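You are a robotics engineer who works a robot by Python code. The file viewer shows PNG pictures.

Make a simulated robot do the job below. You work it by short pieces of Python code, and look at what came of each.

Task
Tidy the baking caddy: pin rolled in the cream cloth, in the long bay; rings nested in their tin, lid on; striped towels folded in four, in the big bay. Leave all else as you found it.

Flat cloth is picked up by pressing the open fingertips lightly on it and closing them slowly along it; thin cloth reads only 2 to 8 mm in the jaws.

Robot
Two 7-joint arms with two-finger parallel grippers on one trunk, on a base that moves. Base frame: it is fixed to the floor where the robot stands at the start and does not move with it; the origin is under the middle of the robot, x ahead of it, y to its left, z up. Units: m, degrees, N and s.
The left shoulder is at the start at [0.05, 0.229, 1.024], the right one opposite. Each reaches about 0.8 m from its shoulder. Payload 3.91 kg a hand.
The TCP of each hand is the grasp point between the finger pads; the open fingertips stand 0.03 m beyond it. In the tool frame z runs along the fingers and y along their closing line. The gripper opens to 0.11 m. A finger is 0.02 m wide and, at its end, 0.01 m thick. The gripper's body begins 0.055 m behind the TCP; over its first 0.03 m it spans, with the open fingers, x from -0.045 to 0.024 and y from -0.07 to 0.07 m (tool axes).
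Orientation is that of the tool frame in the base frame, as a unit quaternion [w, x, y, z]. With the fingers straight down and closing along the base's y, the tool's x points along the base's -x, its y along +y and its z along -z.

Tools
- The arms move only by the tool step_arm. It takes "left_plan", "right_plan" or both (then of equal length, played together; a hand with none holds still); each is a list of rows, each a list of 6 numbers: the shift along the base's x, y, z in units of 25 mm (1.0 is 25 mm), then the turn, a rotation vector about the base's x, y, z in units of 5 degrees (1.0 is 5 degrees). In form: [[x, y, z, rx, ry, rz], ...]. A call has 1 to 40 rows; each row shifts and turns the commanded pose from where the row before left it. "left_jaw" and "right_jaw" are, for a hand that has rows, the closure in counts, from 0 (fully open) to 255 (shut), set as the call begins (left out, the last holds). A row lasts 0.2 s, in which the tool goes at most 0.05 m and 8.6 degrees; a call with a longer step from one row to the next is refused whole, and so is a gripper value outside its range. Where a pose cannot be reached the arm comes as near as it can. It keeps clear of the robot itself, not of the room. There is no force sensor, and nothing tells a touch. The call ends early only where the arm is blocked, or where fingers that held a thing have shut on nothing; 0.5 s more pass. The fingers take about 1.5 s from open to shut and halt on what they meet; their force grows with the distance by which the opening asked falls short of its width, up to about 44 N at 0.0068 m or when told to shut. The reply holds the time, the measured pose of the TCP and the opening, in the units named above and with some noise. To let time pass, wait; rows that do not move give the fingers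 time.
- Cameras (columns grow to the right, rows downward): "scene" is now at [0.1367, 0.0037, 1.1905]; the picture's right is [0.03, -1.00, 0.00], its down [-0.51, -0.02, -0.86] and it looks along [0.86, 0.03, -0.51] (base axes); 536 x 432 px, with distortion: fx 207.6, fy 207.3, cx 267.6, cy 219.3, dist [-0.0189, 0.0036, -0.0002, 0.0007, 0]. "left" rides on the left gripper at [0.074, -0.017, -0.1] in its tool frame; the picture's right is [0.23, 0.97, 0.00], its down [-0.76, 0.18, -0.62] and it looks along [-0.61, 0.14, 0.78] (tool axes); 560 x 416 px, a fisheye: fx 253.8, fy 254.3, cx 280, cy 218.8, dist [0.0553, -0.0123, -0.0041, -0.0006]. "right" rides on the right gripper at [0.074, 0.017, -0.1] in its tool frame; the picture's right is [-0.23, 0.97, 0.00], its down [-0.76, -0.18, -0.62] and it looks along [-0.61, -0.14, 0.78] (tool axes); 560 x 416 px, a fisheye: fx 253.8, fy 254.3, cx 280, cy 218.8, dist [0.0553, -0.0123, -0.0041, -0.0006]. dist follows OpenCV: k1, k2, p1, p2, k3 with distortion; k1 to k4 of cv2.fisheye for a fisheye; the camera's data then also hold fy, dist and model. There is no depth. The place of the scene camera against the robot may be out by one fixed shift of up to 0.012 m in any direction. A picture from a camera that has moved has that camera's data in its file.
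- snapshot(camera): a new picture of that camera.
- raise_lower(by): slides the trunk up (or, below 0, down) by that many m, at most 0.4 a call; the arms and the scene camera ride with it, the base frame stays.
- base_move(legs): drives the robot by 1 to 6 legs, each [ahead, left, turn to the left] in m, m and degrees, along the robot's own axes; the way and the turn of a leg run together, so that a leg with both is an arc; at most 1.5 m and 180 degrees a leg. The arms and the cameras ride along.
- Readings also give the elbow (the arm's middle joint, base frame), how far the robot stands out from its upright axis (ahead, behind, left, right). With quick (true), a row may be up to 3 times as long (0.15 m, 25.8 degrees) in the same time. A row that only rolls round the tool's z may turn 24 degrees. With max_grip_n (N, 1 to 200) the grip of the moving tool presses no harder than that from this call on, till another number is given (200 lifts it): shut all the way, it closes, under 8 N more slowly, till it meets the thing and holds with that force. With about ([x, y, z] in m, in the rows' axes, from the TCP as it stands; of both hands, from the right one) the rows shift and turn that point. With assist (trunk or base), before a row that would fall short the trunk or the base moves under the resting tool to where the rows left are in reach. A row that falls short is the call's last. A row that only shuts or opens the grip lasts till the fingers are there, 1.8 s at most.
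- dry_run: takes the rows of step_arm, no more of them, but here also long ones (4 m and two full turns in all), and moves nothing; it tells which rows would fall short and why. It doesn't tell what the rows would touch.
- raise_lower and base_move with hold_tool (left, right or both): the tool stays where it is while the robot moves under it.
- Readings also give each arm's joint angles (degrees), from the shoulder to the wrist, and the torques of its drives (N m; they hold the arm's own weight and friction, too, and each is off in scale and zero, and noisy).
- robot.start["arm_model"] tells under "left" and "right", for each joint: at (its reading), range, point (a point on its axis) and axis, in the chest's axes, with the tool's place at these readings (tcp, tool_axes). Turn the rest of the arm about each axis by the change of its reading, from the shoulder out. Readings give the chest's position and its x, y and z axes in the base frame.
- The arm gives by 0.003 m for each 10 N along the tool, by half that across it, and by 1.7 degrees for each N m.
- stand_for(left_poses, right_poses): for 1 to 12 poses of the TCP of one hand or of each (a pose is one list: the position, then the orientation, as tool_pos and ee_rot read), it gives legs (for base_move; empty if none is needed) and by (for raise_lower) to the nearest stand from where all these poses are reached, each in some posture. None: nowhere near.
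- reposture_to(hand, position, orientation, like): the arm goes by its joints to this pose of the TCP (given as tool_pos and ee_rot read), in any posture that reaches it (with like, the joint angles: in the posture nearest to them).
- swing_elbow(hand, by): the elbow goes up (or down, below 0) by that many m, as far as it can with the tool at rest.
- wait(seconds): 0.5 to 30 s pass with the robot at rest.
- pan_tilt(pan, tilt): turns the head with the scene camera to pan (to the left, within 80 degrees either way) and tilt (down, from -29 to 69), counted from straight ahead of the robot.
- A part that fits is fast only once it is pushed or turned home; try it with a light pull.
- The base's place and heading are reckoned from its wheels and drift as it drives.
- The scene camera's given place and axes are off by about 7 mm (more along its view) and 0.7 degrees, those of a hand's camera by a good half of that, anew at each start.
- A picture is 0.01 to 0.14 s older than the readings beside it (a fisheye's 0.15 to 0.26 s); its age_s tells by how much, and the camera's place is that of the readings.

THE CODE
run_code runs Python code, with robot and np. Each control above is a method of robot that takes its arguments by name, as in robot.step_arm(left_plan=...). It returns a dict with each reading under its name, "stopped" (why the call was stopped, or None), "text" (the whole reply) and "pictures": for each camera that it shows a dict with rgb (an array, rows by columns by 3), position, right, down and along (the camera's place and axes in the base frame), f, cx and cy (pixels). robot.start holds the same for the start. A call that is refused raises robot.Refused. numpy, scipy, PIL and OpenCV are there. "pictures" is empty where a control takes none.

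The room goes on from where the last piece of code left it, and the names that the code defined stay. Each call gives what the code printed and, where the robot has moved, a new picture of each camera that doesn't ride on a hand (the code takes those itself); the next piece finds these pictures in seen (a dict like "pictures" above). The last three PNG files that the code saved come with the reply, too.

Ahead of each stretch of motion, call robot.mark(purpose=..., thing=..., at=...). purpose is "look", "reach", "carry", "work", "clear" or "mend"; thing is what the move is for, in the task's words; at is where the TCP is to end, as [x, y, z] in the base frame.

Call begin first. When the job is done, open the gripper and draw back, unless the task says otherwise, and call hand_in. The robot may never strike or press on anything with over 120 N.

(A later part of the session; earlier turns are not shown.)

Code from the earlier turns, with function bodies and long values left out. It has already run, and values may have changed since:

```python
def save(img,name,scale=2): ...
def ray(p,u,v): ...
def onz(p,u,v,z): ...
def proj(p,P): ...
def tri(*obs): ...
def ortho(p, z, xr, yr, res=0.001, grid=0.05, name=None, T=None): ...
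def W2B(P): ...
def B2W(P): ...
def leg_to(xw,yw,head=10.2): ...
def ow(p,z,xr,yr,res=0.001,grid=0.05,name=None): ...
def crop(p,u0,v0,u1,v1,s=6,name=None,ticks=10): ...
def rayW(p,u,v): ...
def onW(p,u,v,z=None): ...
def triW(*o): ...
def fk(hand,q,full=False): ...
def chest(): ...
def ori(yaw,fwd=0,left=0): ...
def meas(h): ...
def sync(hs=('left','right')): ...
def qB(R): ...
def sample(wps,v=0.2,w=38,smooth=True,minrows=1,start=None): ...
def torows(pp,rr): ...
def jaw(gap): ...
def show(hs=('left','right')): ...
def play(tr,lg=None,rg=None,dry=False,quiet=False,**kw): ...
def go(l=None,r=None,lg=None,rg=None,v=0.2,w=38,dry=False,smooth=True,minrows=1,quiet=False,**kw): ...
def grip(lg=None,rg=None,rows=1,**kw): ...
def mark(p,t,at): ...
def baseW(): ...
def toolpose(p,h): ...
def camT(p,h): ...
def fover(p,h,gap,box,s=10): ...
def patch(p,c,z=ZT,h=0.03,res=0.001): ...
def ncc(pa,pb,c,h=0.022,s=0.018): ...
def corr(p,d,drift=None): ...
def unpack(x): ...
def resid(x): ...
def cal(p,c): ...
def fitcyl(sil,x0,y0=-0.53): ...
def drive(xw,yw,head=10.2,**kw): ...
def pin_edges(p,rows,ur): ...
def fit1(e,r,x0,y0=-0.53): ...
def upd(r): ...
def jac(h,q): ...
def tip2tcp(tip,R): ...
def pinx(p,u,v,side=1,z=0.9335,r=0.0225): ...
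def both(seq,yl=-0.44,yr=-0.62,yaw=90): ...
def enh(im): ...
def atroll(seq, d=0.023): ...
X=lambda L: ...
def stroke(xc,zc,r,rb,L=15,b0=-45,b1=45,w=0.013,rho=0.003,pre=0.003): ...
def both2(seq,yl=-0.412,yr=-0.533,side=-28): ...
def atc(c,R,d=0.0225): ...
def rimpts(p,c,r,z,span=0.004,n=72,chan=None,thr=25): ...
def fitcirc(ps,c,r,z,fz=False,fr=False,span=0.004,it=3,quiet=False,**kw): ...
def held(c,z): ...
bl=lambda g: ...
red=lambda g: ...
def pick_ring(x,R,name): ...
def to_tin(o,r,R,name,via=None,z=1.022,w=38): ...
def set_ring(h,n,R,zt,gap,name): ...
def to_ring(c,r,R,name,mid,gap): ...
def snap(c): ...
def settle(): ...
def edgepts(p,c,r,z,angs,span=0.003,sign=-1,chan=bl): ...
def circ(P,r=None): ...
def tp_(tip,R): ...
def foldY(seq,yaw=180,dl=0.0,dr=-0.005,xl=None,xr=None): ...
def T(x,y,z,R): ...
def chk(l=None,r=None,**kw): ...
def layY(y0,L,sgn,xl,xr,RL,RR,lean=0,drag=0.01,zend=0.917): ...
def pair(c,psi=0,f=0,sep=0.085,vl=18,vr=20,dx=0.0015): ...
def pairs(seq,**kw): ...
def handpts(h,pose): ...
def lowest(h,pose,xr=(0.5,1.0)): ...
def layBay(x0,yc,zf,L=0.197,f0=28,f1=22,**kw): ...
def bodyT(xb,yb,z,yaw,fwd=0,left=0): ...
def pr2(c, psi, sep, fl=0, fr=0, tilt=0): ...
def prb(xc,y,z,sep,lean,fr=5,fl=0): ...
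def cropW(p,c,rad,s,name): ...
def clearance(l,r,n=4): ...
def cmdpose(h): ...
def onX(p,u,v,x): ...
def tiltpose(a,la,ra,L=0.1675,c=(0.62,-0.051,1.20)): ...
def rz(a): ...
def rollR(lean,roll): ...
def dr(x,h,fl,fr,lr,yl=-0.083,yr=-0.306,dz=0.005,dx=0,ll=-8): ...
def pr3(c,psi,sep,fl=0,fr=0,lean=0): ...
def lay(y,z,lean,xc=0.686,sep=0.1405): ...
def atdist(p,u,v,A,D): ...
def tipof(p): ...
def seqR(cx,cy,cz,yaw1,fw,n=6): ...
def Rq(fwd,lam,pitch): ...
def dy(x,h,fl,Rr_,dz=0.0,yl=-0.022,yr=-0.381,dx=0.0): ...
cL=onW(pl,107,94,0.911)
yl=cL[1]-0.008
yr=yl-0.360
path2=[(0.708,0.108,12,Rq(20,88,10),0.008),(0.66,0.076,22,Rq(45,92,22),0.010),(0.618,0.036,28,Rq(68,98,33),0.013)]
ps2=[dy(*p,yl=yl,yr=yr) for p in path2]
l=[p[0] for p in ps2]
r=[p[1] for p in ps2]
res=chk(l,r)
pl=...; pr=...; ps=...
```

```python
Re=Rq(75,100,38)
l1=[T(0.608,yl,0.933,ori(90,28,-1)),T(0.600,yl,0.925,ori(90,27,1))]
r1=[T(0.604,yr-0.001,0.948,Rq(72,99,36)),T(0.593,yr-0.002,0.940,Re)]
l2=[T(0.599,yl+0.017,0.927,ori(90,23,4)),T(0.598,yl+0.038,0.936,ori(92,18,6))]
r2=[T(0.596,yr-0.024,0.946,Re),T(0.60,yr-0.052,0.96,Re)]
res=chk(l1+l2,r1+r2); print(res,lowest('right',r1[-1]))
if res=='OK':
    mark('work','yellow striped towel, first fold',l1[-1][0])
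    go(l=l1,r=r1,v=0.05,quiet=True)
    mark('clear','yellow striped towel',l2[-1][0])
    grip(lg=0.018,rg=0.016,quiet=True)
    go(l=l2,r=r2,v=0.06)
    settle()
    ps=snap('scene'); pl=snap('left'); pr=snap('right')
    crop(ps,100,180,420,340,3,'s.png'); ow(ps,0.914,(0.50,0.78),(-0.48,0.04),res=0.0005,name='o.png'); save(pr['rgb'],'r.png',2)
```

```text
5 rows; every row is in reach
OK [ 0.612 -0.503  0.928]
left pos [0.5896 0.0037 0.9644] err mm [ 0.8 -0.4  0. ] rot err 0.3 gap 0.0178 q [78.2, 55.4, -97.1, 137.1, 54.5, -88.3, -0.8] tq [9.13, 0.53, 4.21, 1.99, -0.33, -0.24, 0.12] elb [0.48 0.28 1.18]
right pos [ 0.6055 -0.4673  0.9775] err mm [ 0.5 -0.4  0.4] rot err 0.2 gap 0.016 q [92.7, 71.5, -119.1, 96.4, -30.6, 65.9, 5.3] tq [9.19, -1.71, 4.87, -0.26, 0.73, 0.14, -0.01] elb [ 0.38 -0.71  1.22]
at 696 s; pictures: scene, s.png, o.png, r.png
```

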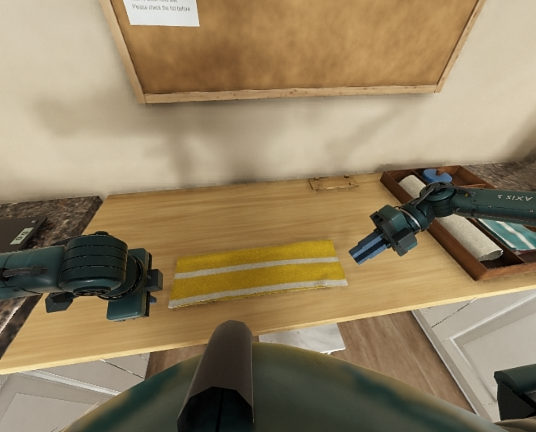

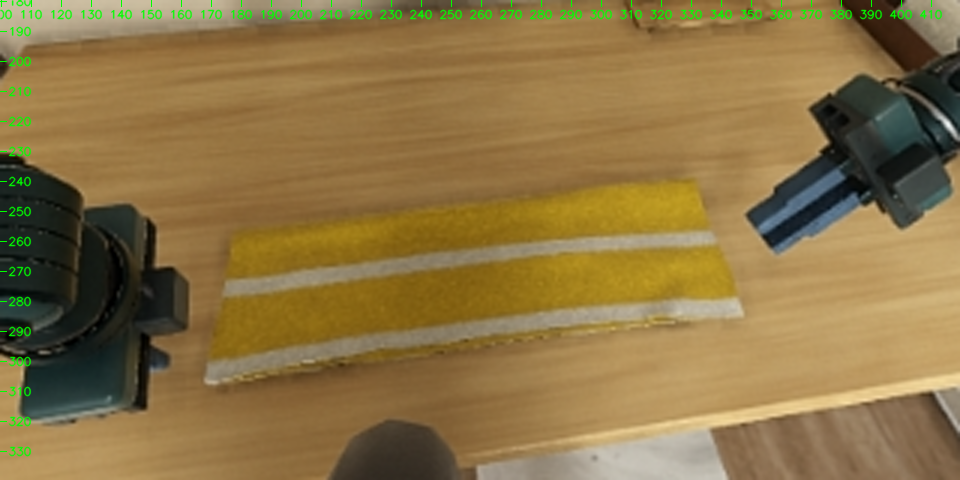

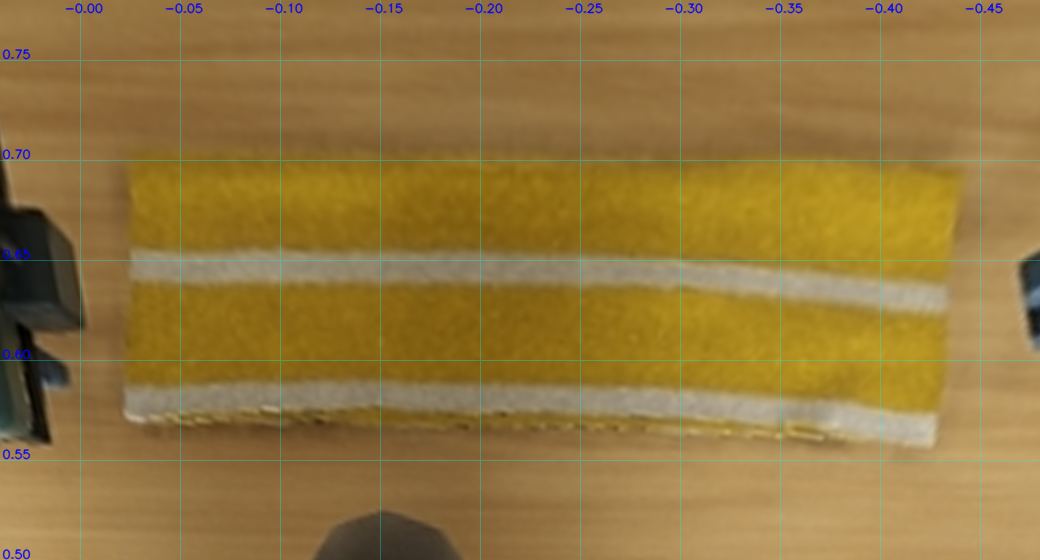

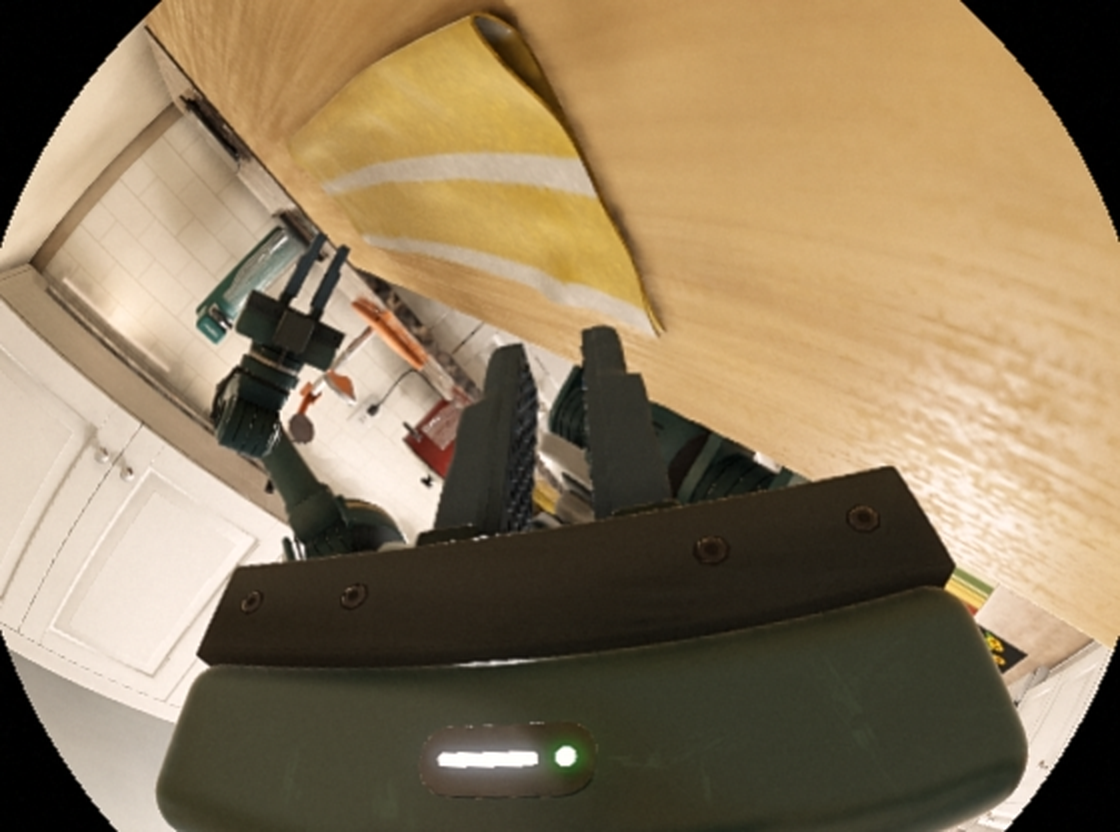

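```python
SP=15; SEP=0.078
a,b=pr3((0.638,-0.227,0.955),0,SEP,SP,-SP)
l3=[T(0.595,-0.03,0.985,ori(115,14,2)),T(0.592,-0.13,0.99,ori(150,14,-2)),T(0.594,-0.21,0.975,ori(176,15,0)),a]
r3=[T(0.625,-0.42,0.995,ori(-8,0,40)),T(0.665,-0.33,0.995,ori(-4,-8,20)),T(0.682,-0.245,0.975,ori(0,-14,3)),b]
print(chk(l3,r3),clearance(l3,r3))
seq=[pr3((0.638,-0.227,0.9129),0,SEP,SP,-SP),pr3((0.638,-0.227,1.12),0,SEP,SP,-SP),pr3((0.61,-0.28,1.17),-30,SEP,SP,-SP),pr3((0.57,-0.33,1.19),-60,SEP,SP,-SP),pr3((0.53,-0.36,1.19),-83,SEP,SP,-SP)]
print(chk(l3+[p[0] for p in seq],r3+[p[1] for p in seq]),clearance(l3+[p[0] for p in seq],r3+[p[1] for p in seq]))
# bay lay, expressed at the present base (same pose relative to the body as at the bay stand)
b0,h0=baseW(); b1=np.array([0.2139,-0.7476]); h1=1.7
def toHere(pose):
    Q=rz(h0-h1); p=Q.apply(pose[0]-np.r_[b1,0])+np.r_[b0,0]; return (p,Q*pose[1])
def layx(x,z,lean,yc=-0.955): return pr3((x,yc,z),-90,SEP,SP,-SP,lean)
pathx=[(0.475,1.17,10),(0.47,1.11,18),(0.53,1.10,20),(0.58,1.07,18),(0.64,1.02,14),(0.70,0.975,8),(0.735,0.955,4),(0.757,0.947,0)]
sq=[tuple(toHere(q) for q in layx(*p)) for p in pathx]
L_=l3+[p[0] for p in seq+sq]; R_=r3+[p[1] for p in seq+sq]
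print(chk(L_,R_))
```

```text
14 rows; every row is in reach
OK 0.035
32 rows; every row is in reach
OK 0.032
43 rows; every row is in reach
OK
at 696 s; pictures: scene
```

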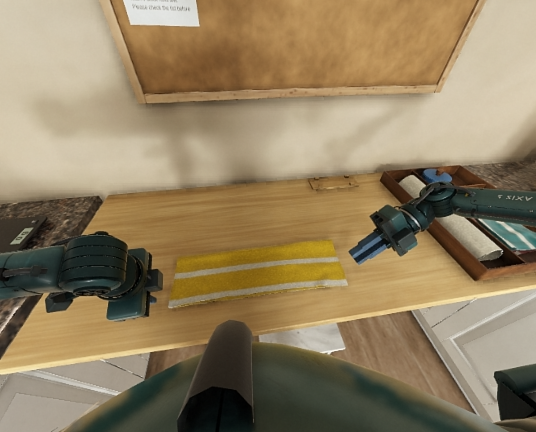

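```python
mark('reach','yellow striped towel, midline',a[0])
go(l=l3,r=r3,lg=0.06,rg=0.06,v=0.18)
settle()
ps=snap('scene'); pl=snap('left'); pr=snap('right')
ow(pl,0.914,(0.52,0.76),(-0.48,0.02),res=0.0005,name='l.png'); ow(pr,0.914,(0.52,0.76),(-0.48,0.02),res=0.0005,name='r.png')
```

```text
left pos [ 0.5914 -0.228   0.9835] err mm [ 0.1 -1.  -0.5] rot err 0.4 gap 0.0604 q [72.6, 10.3, -85.8, 112.1, 59.6, -100.3, 99.9] tq [11.91, -1.81, 5.68, 1.64, -0.1, -0.28, 0.07] elb [0.59 0.07 1.13]
right pos [ 0.6847 -0.2267  0.984 ] err mm [-0.1  0.3  0. ] rot err 0.2 gap 0.0602 q [104.4, 7.8, -123.0, 78.0, -54.0, 72.4, 53.9] tq [15.53, 0.83, 4.44, -1.43, 0.16, -0.08, 0.03] elb [ 0.58 -0.45  1.29]
at 700 s; pictures: scene, l.png, r.png
```

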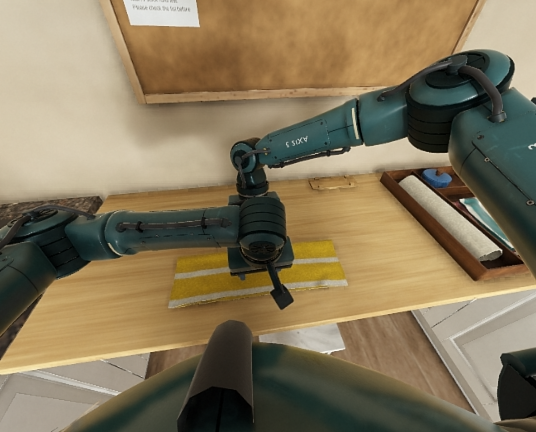

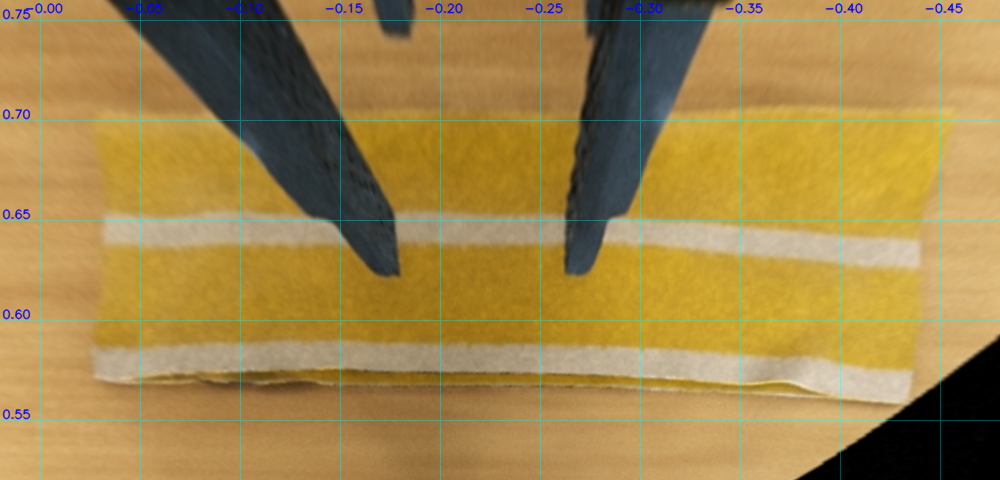

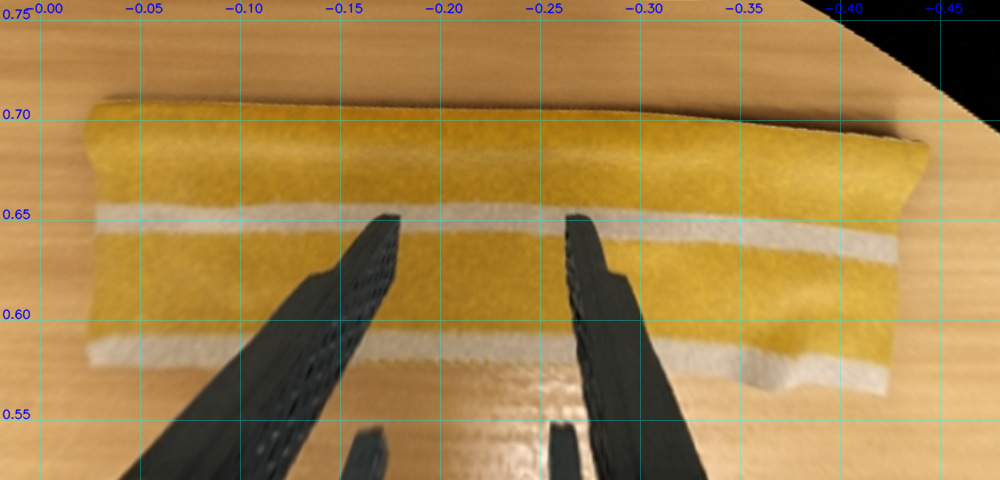

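```python
pL=np.array([0.599,-0.2335]); pR=np.array([0.682,-0.2308])
RLp=ori(180,SP); RRp=ori(0,-SP)
l=[T(*pL,0.928,RLp),T(*pL,0.9128,RLp)]; r=[T(*pR,0.928,RRp),T(*pR,0.9128,RRp)]
mark('reach','yellow striped towel, midline',l[-1][0])
go(l=l,r=r,v=[0.07,0.03])
grip(lg=0,rg=0,max_grip_n=7.5)
grip(lg=0,rg=0,max_grip_n=40)
settle()
show()
ps=snap('scene'); pl=snap('left'); pr=snap('right')
crop(ps,140,200,380,340,4,'s.png'); save(pl['rgb'],'l.png',2); save(pr['rgb'],'r.png',2)
```

```text
left pos [ 0.5911 -0.234   0.9452] err mm [-0.1 -0.5  3.4] rot err 0.4 gap 0.0602 q [69.0, 9.8, -89.4, 109.4, 54.4, -96.3, 99.4] tq [9.22, -0.92, 3.04, 1.5, -0.01, 0.07, -0.09] elb [0.58 0.06 1.12]
right pos [ 0.6895 -0.2306  0.9425] err mm [-0.3  0.2  0.7] rot err 0.3 gap 0.0602 q [99.5, 6.9, -124.7, 74.8, -56.3, 69.5, 52.2] tq [15.03, -0.58, 3.87, -2.01, 0.17, 0.07, -0.03] elb [ 0.58 -0.45  1.27]
left pos [ 0.5919 -0.2348  0.9452] err mm [ 0.6 -1.3  3.4] rot err 0.3 gap 0.0032 q [69.6, 9.8, -89.9, 109.3, 54.9, -95.7, 99.4] tq [9.16, -0.12, 3.03, 0.81, 0.3, -0.07, -0.07] elb [0.58 0.06 1.12]
right pos [ 0.689  -0.2305  0.9429] err mm [-0.8  0.3  1.1] rot err 0.1 gap 0.0038 q [99.5, 6.8, -124.6, 74.8, -56.3, 69.6, 52.4] tq [14.32, 0.29, 3.65, -2.5, -0.14, -0.23, 0.01] elb [ 0.58 -0.45  1.27]
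left pos [ 0.5919 -0.2349  0.9452] err mm [ 0.6 -1.4  3.4] rot err 0.3 gap 0.0032 q [69.6, 9.8, -89.8, 109.3, 55.0, -95.7, 99.3] tq [9.52, -1.1, 2.89, 1.19, 0.34, -0.22, 0.0] elb [0.58 0.06 1.12]
right pos [ 0.6889 -0.2306  0.9429] err mm [-0.8  0.2  1.1] rot err 0.2 gap 0.0038 q [99.5, 6.8, -124.6, 74.8, -56.3, 69.6, 52.4] tq [14.41, 0.54, 3.58, -2.49, -0.19, -0.2, -0.01] elb [ 0.58 -0.45  1.27]
left pos [ 0.5919 -0.2349  0.9452] err mm [ 0.6 -1.4  3.4] rot err 0.3 gap 0.0032 q [69.6, 9.8, -89.8, 109.2, 55.0, -95.7, 99.3] tq [9.18, -1.01, 2.95, 1.18, 0.28, -0.14, 0.05] elb [0.58 0.06 1.12]
right pos [ 0.6889 -0.2306  0.9429] err mm [-0.8  0.2  1.1] rot err 0.1 gap 0.0038 q [99.5, 6.8, -124.6, 74.8, -56.3, 69.6, 52.4] tq [14.32, 0.57, 3.25, -2.01, -0.2, -0.24, 0.07] elb [ 0.58 -0.45  1.27]
at 707 s; pictures: scene, s.png, l.png, r.png
```

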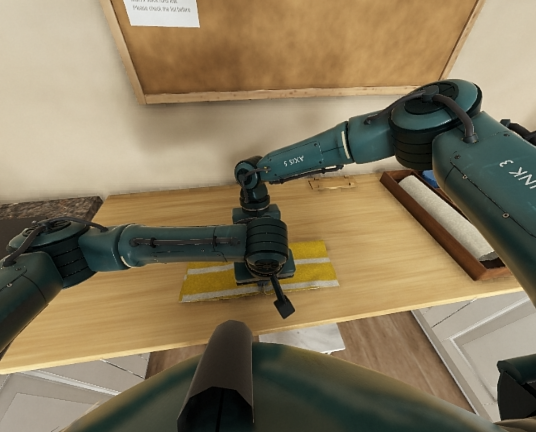

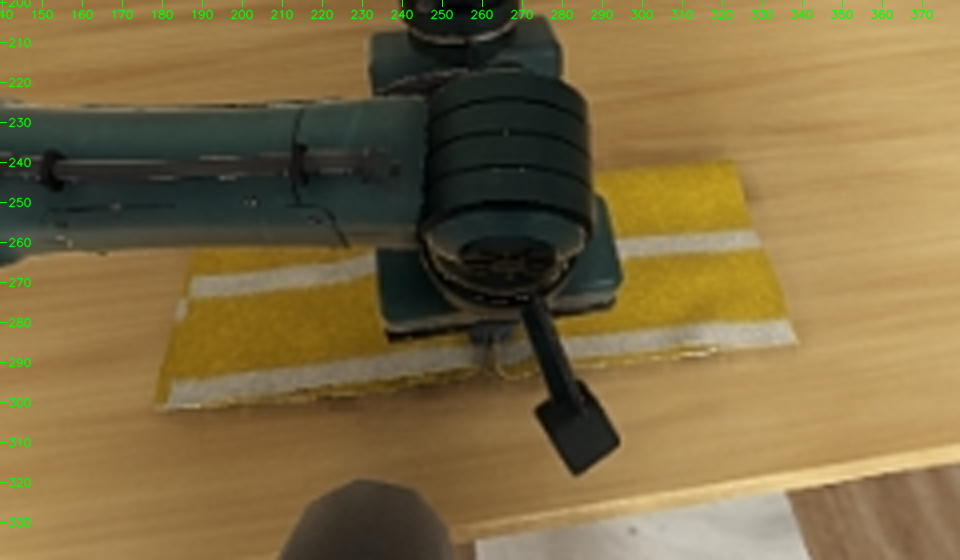

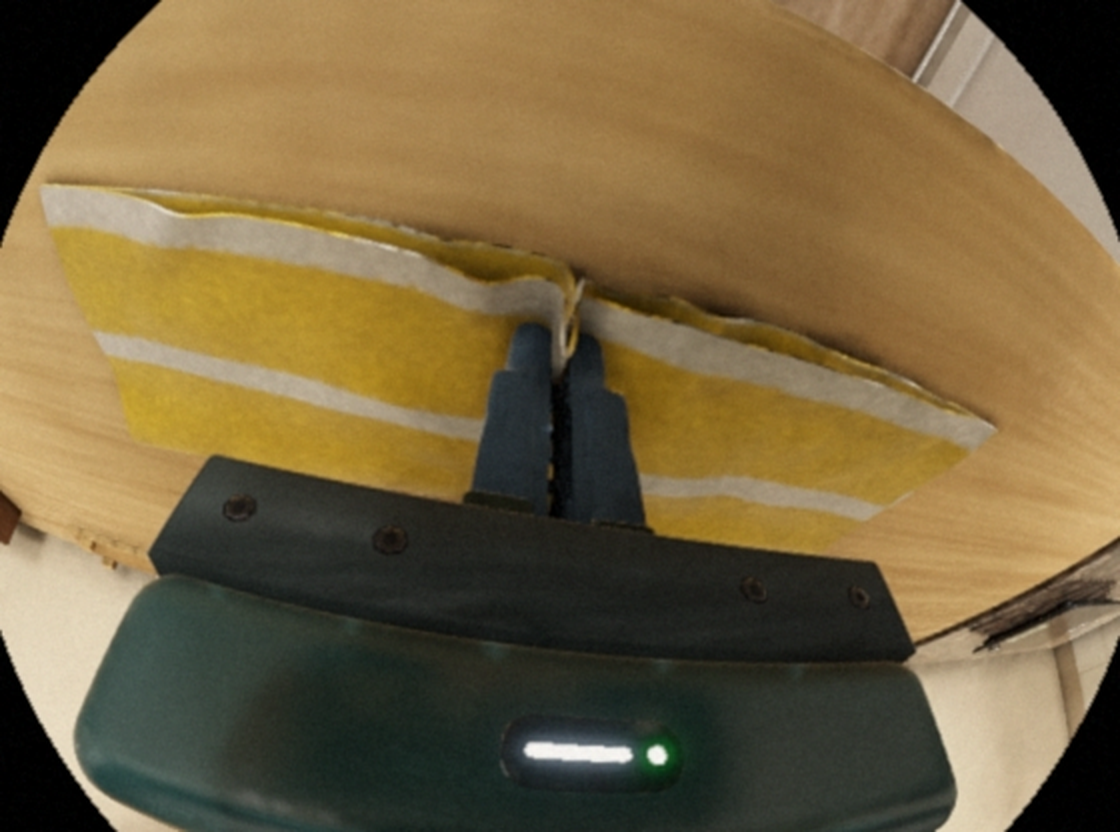

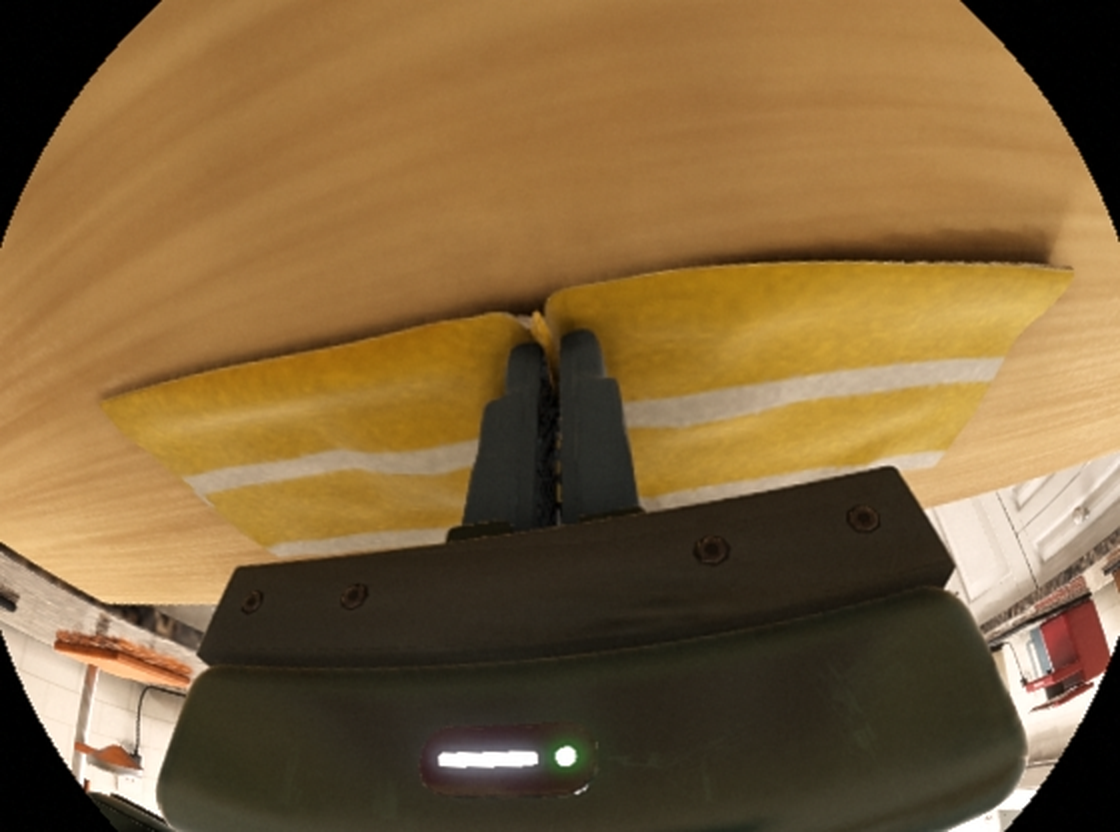

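```python
SEP=0.083
c0=np.array([0.6405,-0.232])
a0,b0_=T(0.599,-0.2335,0.97,RLp),T(0.682,-0.2308,0.97,RRp)
a,b=pr3((*c0,1.14),0,SEP,SP,-SP)
mark('work','yellow striped towel, second fold',a[0])
go(l=[a0,a],r=[b0_,b],v=[0.06,0.10])
settle()
ps=snap('scene'); pl=snap('left'); pr=snap('right')
crop(ps,150,150,380,340,4,'s.png'); crop(pl,100,0,460,280,3,'l.png'); crop(pr,100,0,460,280,3,'r.png')
```

```text
left pos [ 0.5919 -0.2325  1.1688] err mm [ 0.6 -0.5 -0.2] rot err 0.3 gap 0.0032 q [105.5, 9.2, -80.1, 107.2, 93.6, -99.9, 99.7] tq [12.34, 0.53, 5.88, -1.35, -0.03, -0.1, 0.05] elb [0.59 0.06 1.31]
right pos [ 0.6896 -0.2317  1.1695] err mm [-0.2  0.3  0.5] rot err 0.1 gap 0.0036 q [120.7, 9.7, -114.1, 72.6, -43.8, 92.9, 52.4] tq [15.09, 1.08, 4.05, -3.47, 0.12, 0.05, 0.0] elb [ 0.54 -0.46  1.38]
at 711 s; pictures: scene, s.png, l.png, r.png
```

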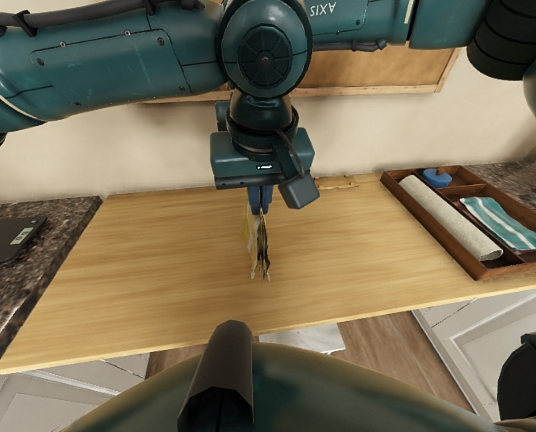

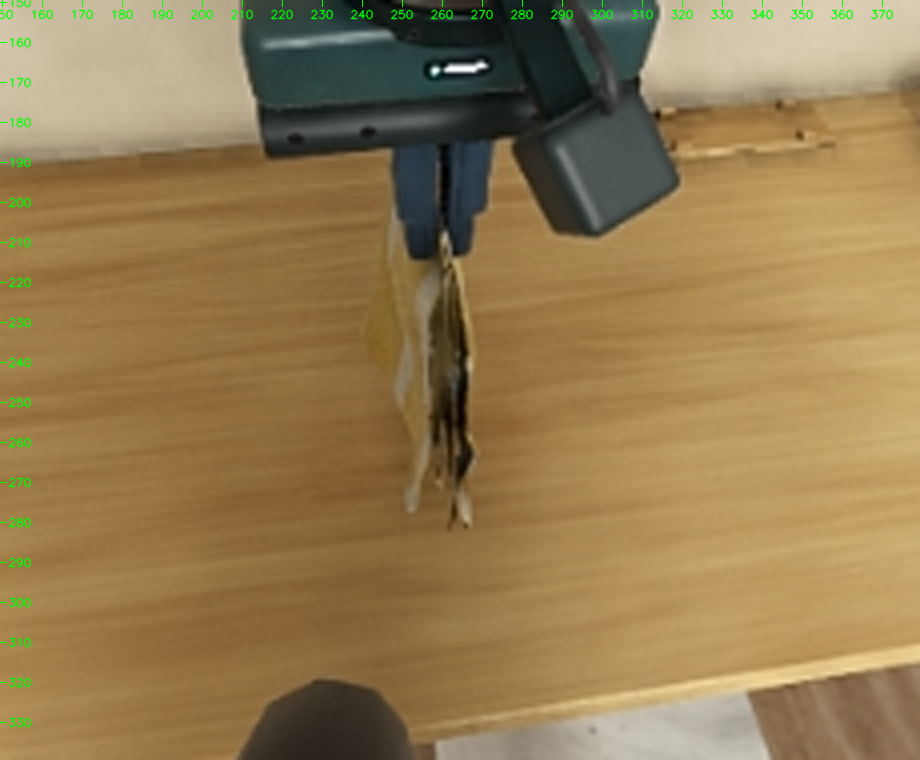

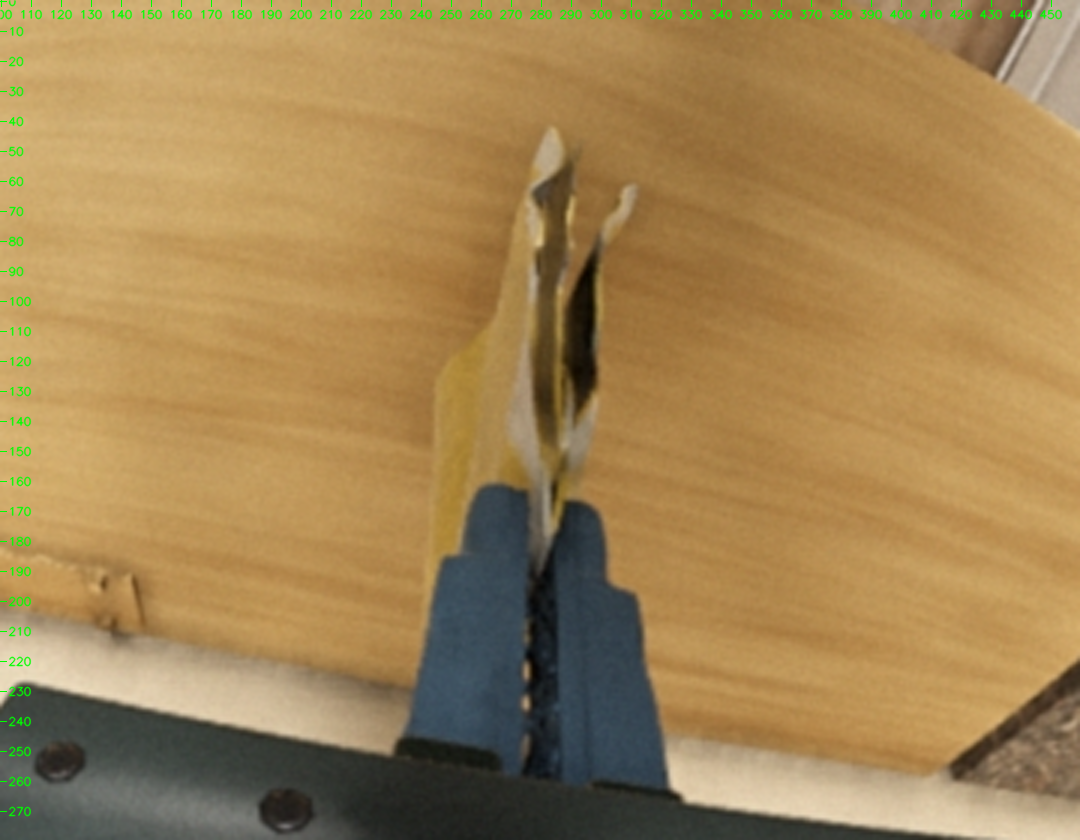

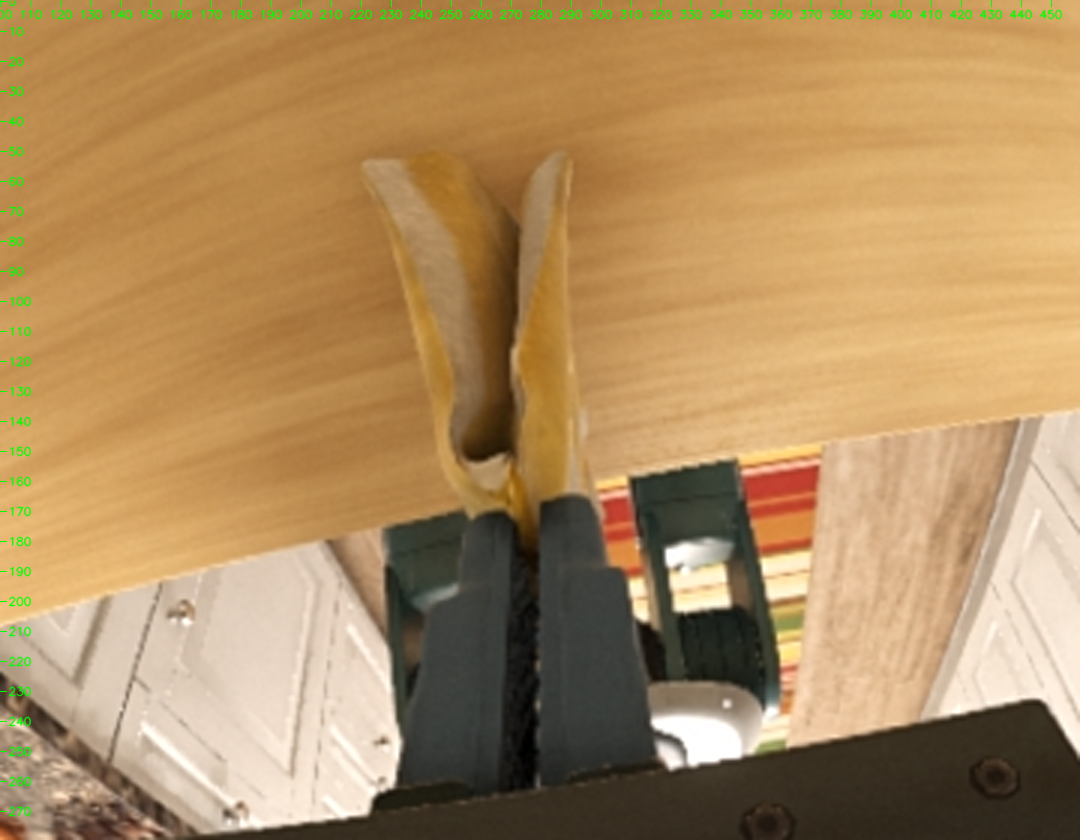

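```python
b0,h0=baseW()
end=tuple(toHere(q) for q in layx(0.485,1.18,5)); ce=(tipof(end[0])+tipof(end[1]))/2; print(ce.round(3),h0)
cs=np.array([*c0,1.14])
seq=[pr3(cs+(ce-cs)*k,-(90-(h0-h1))*k,SEP,SP,-SP,5*k) for k in (0.25,0.5,0.75)]+[end]
l=[p[0] for p in seq]; r=[p[1] for p in seq]
res=chk(l,r); print(res,clearance(l,r))
if res=='OK':
    mark('carry','yellow striped towel',(0.485,-0.955,1.21))
    go(l=l,r=r,v=0.12,w=34)
    drive(0.215,-0.757,head=2.2)
    settle(); show()
    ps=snap('scene'); pl=snap('left'); pr=snap('right')
    save(ps['rgb'],'s.png',2); ow(pl,0.947,(0.42,0.92),(-1.15,-0.68),res=0.0006,name='l.png'); ow(pr,0.947,(0.42,0.92),(-1.15,-0.68),res=0.0006,name='r.png')
```

```text
[ 0.526 -0.364  1.18 ] 8.6
14 rows; every row is in reach
OK 0.036
left pos [ 0.5227 -0.3162  1.2088] err mm [ 0.2 -1.  -0.1] rot err 0.5 gap 0.0032 q [98.5, -1.0, -66.7, 99.5, 101.8, -95.0, 22.0] tq [12.6, 2.11, 5.7, 0.16, 0.36, -0.67, 0.02] elb [0.59 0.01 1.28]
right pos [ 0.5337 -0.4126  1.209 ] err mm [-0.6  0.3  0.1] rot err 0.5 gap 0.0036 q [145.7, 63.1, -119.0, 122.7, -45.1, 88.3, 136.5] tq [6.96, -5.24, 3.78, -3.02, -0.18, 0.46, 0.02] elb [ 0.36 -0.69  1.35]
base (array([ 0.2087, -0.7557]), 1.8) None [0.3419, -0.7037, 1.2254]
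left pos [ 0.4839 -0.9172  1.2089] err mm [-0.7 -1.   0.1] rot err 0.2 gap 0.0032 q [98.5, -0.9, -66.6, 99.6, 101.8, -94.9, 22.0] tq [12.26, 1.59, 5.61, -0.31, 0.13, -0.19, 0.01] elb [ 0.59 -0.6   1.28]
right pos [ 0.4831 -1.0139  1.2091] err mm [-0.3 -0.2 -0.1] rot err 0.2 gap 0.0036 q [145.7, 63.0, -119.0, 122.8, -45.0, 88.2, 136.6] tq [7.42, -6.19, 3.53, -3.03, 0.1, 0.04, 0.01] elb [ 0.28 -1.27  1.35]
at 722 s; pictures: scene, s.png, l.png, r.png
```

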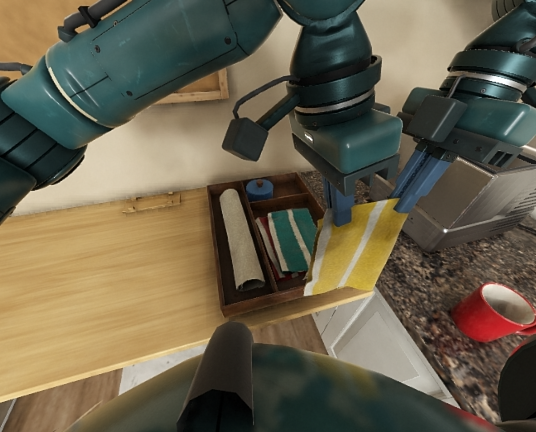

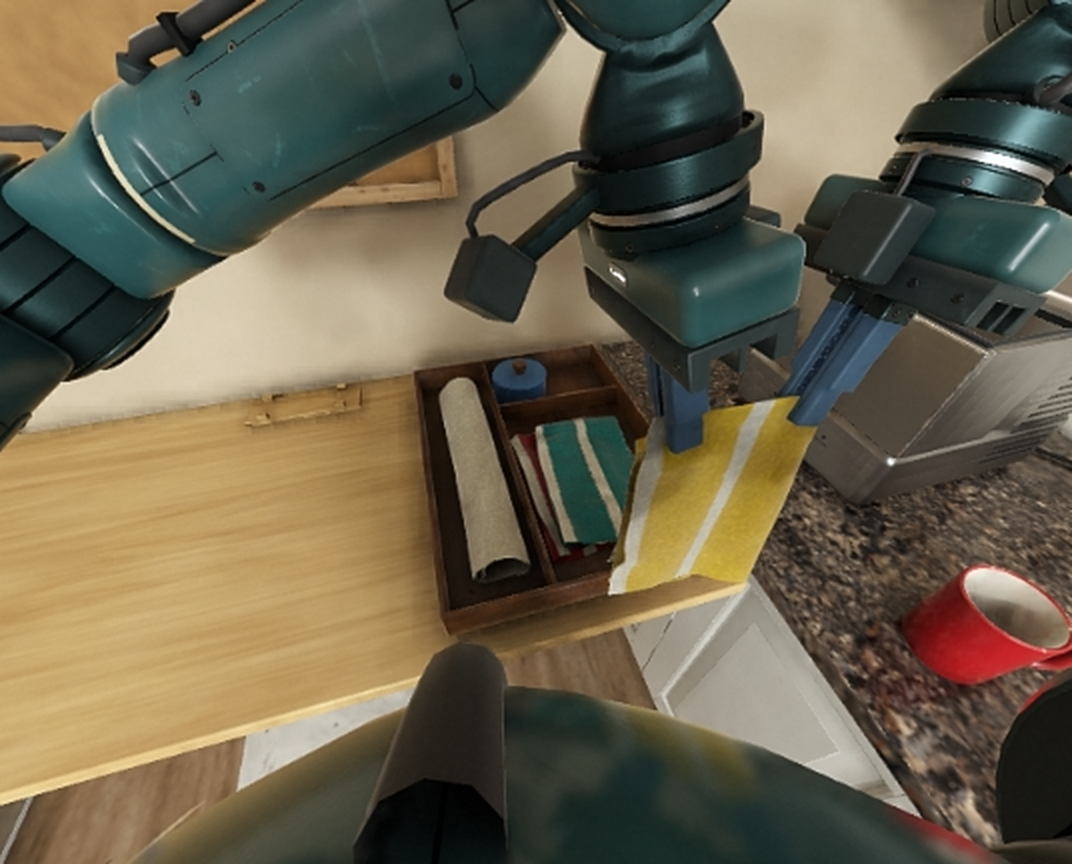

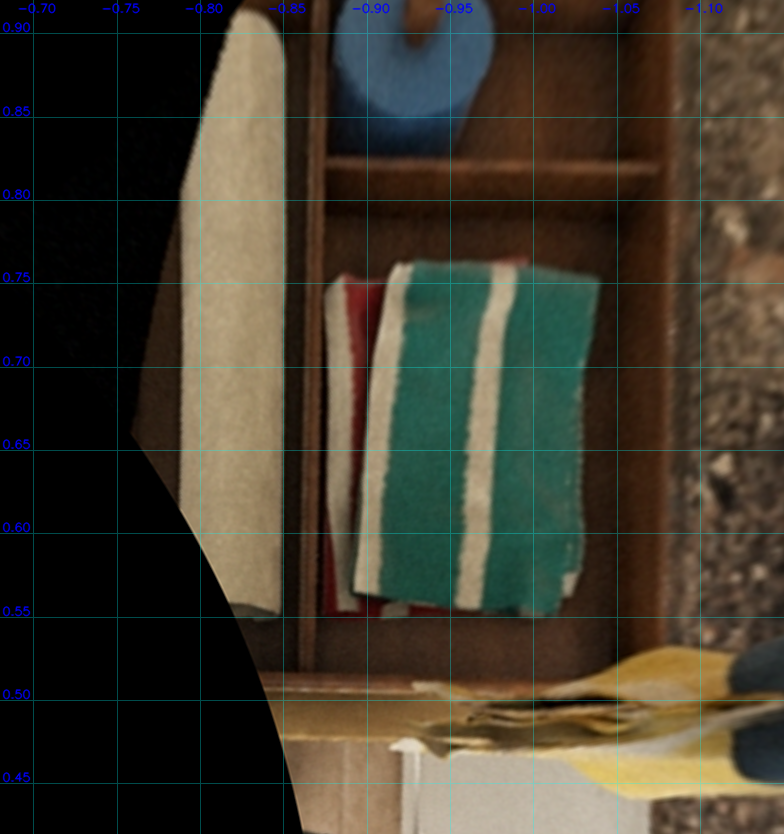

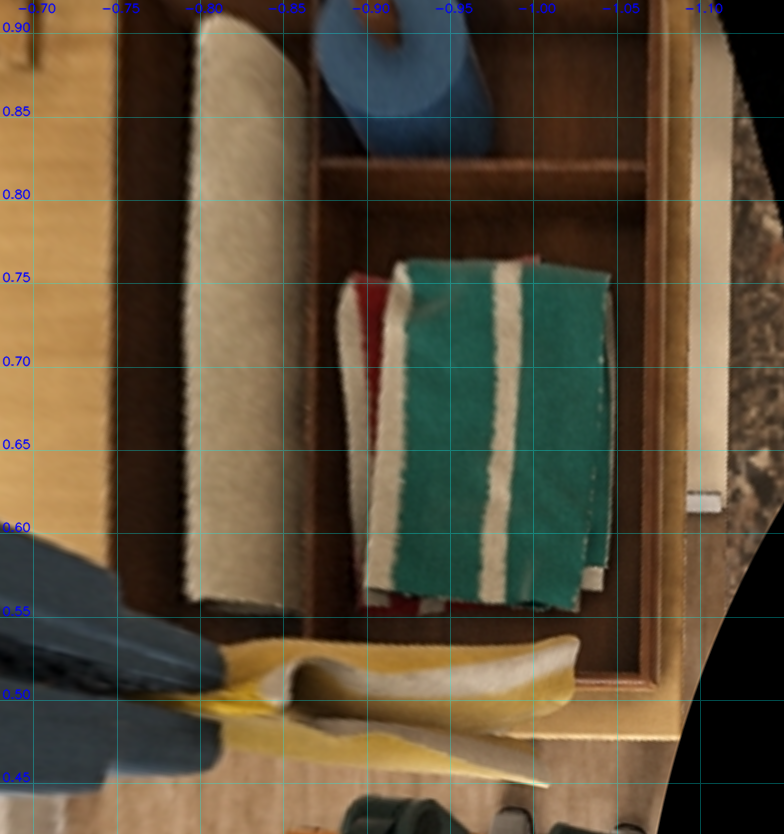

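```python
pathx=[(0.472,1.145,12),(0.468,1.112,18),(0.53,1.10,20),(0.59,1.078,19),(0.635,1.052,16),(0.675,1.014,11),(0.71,0.981,5),(0.734,0.961,0),(0.748,0.952,-4)]
sq=[layx(*p,yc=-0.967) for p in pathx]; l=[p[0] for p in sq]; r=[p[1] for p in sq]
res=chk(l,r); print(res,clearance(l,r),lowest('left',l[-1]),lowest('right',r[-1]))
if res=='OK':
    mark('carry','yellow striped towel',l[-1][0])
    go(l=l,r=r,v=0.10)
    settle()
    ps=snap('scene'); pl=snap('left'); pr=snap('right')
    crop(ps,190,150,400,330,4,'s.png'); save(pl['rgb'],'l.png',2); save(pr['rgb'],'r.png',2)
```

```text
12 rows; every row is in reach
OK 0.025 [ 0.672 -0.882  1.023] [ 0.672 -1.052  1.023]
left pos [ 0.743  -0.9213  0.9815] err mm [-2.9 -3.6  0.6] rot err 0.7 gap 0.0032 q [79.1, -0.7, -83.2, 57.7, 80.0, -74.4, -23.9] tq [16.34, 2.61, 3.51, 0.33, -0.68, -0.94, 0.02] elb [ 0.59 -0.6   1.17]
right pos [ 0.7443 -1.013   0.9809] err mm [-1.6  3.2 -0. ] rot err 0.4 gap 0.0036 q [102.3, 30.7, -124.2, 72.9, -56.3, 57.7, 110.3] tq [15.95, 2.01, 2.69, -3.36, -0.81, 0.15, -0.02] elb [ 0.47 -1.17  1.27]
at 728 s; pictures: scene, s.png, l.png, r.png
```

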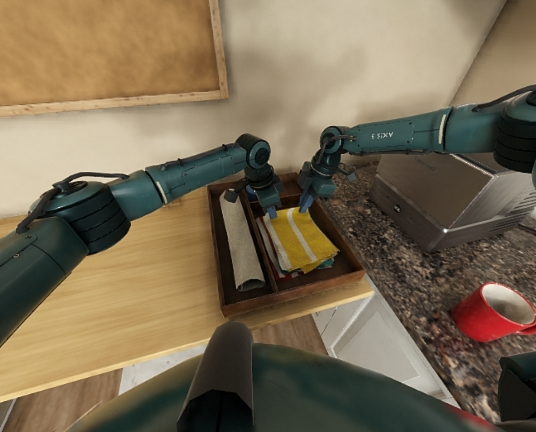

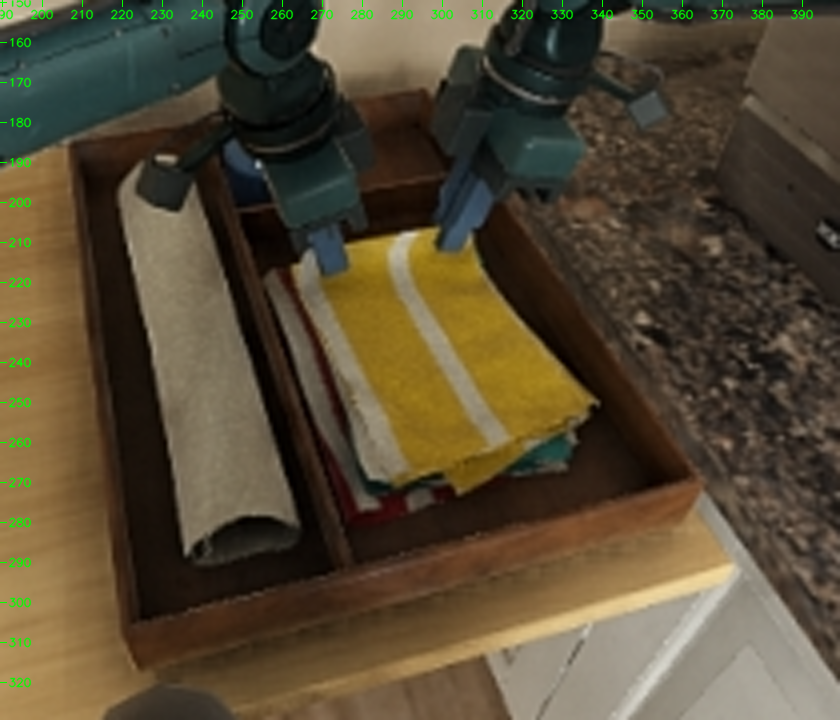

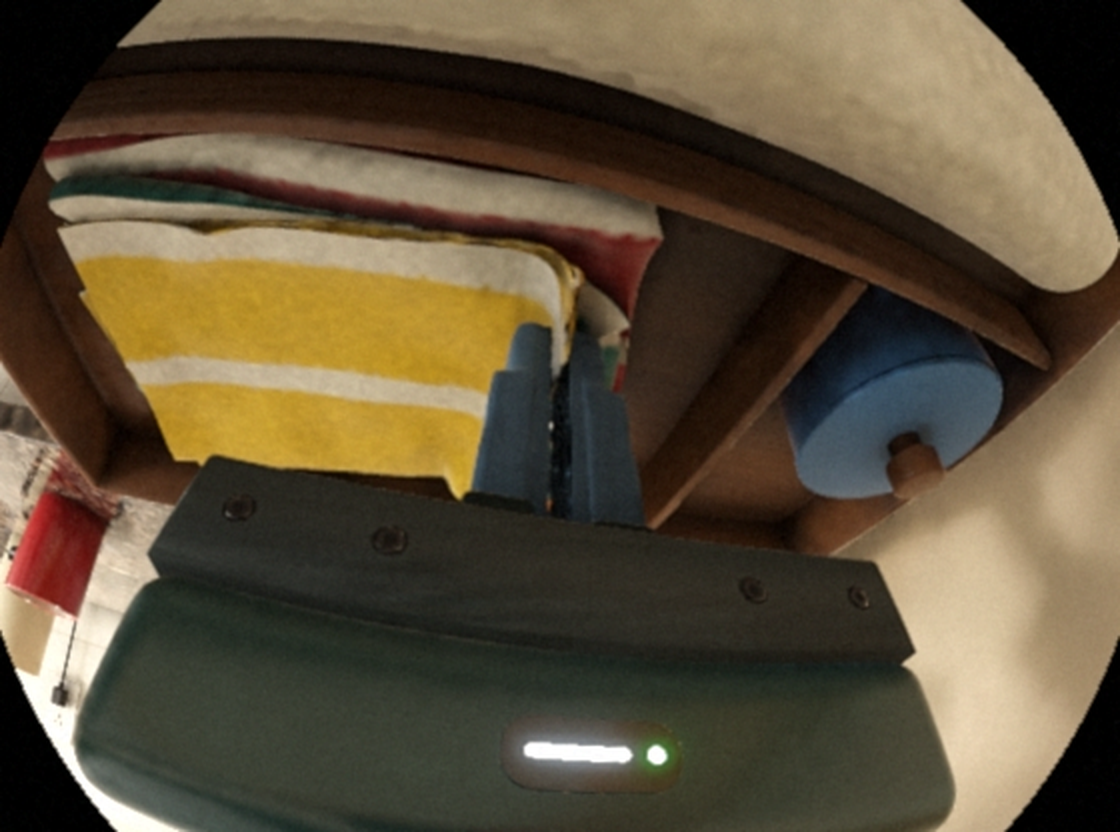

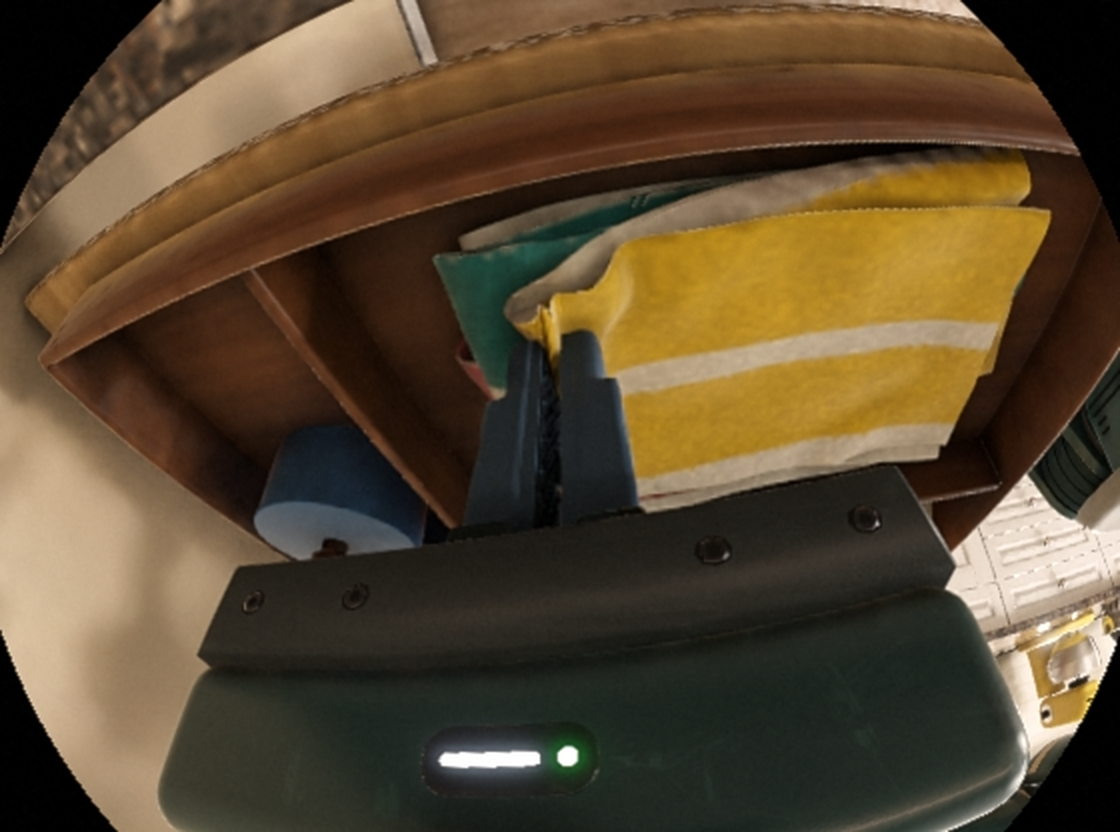

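```python
ow(ps,0.94,(0.50,0.84),(-1.10,-0.84),res=0.0004,grid=0.02,name='s.png'); crop(pl,10,60,150,250,6,'l.png'); crop(pr,400,50,550,250,5,'r.png')
print('poke',triW((pl,40,146),(pr,495,187),(ps,304,273)))
print('top white',triW((pl,29,115),(pr,473,222),(ps,286,270.5)))
print('top right',triW((pl,87,230),(pr,525,105),(ps,339.5,250)))
```

```text
poke (array([ 0.5593, -0.9432,  0.9294]), [0.0046, 0.0031, 0.0043])
top white (array([ 0.5733, -0.9043,  0.9385]), [0.0063, 0.0031, 0.0059])
top right (array([ 0.582 , -1.0407,  0.9461]), [0.0027, 0.0056, 0.0042])
at 728 s; pictures: s.png, l.png, r.png
```

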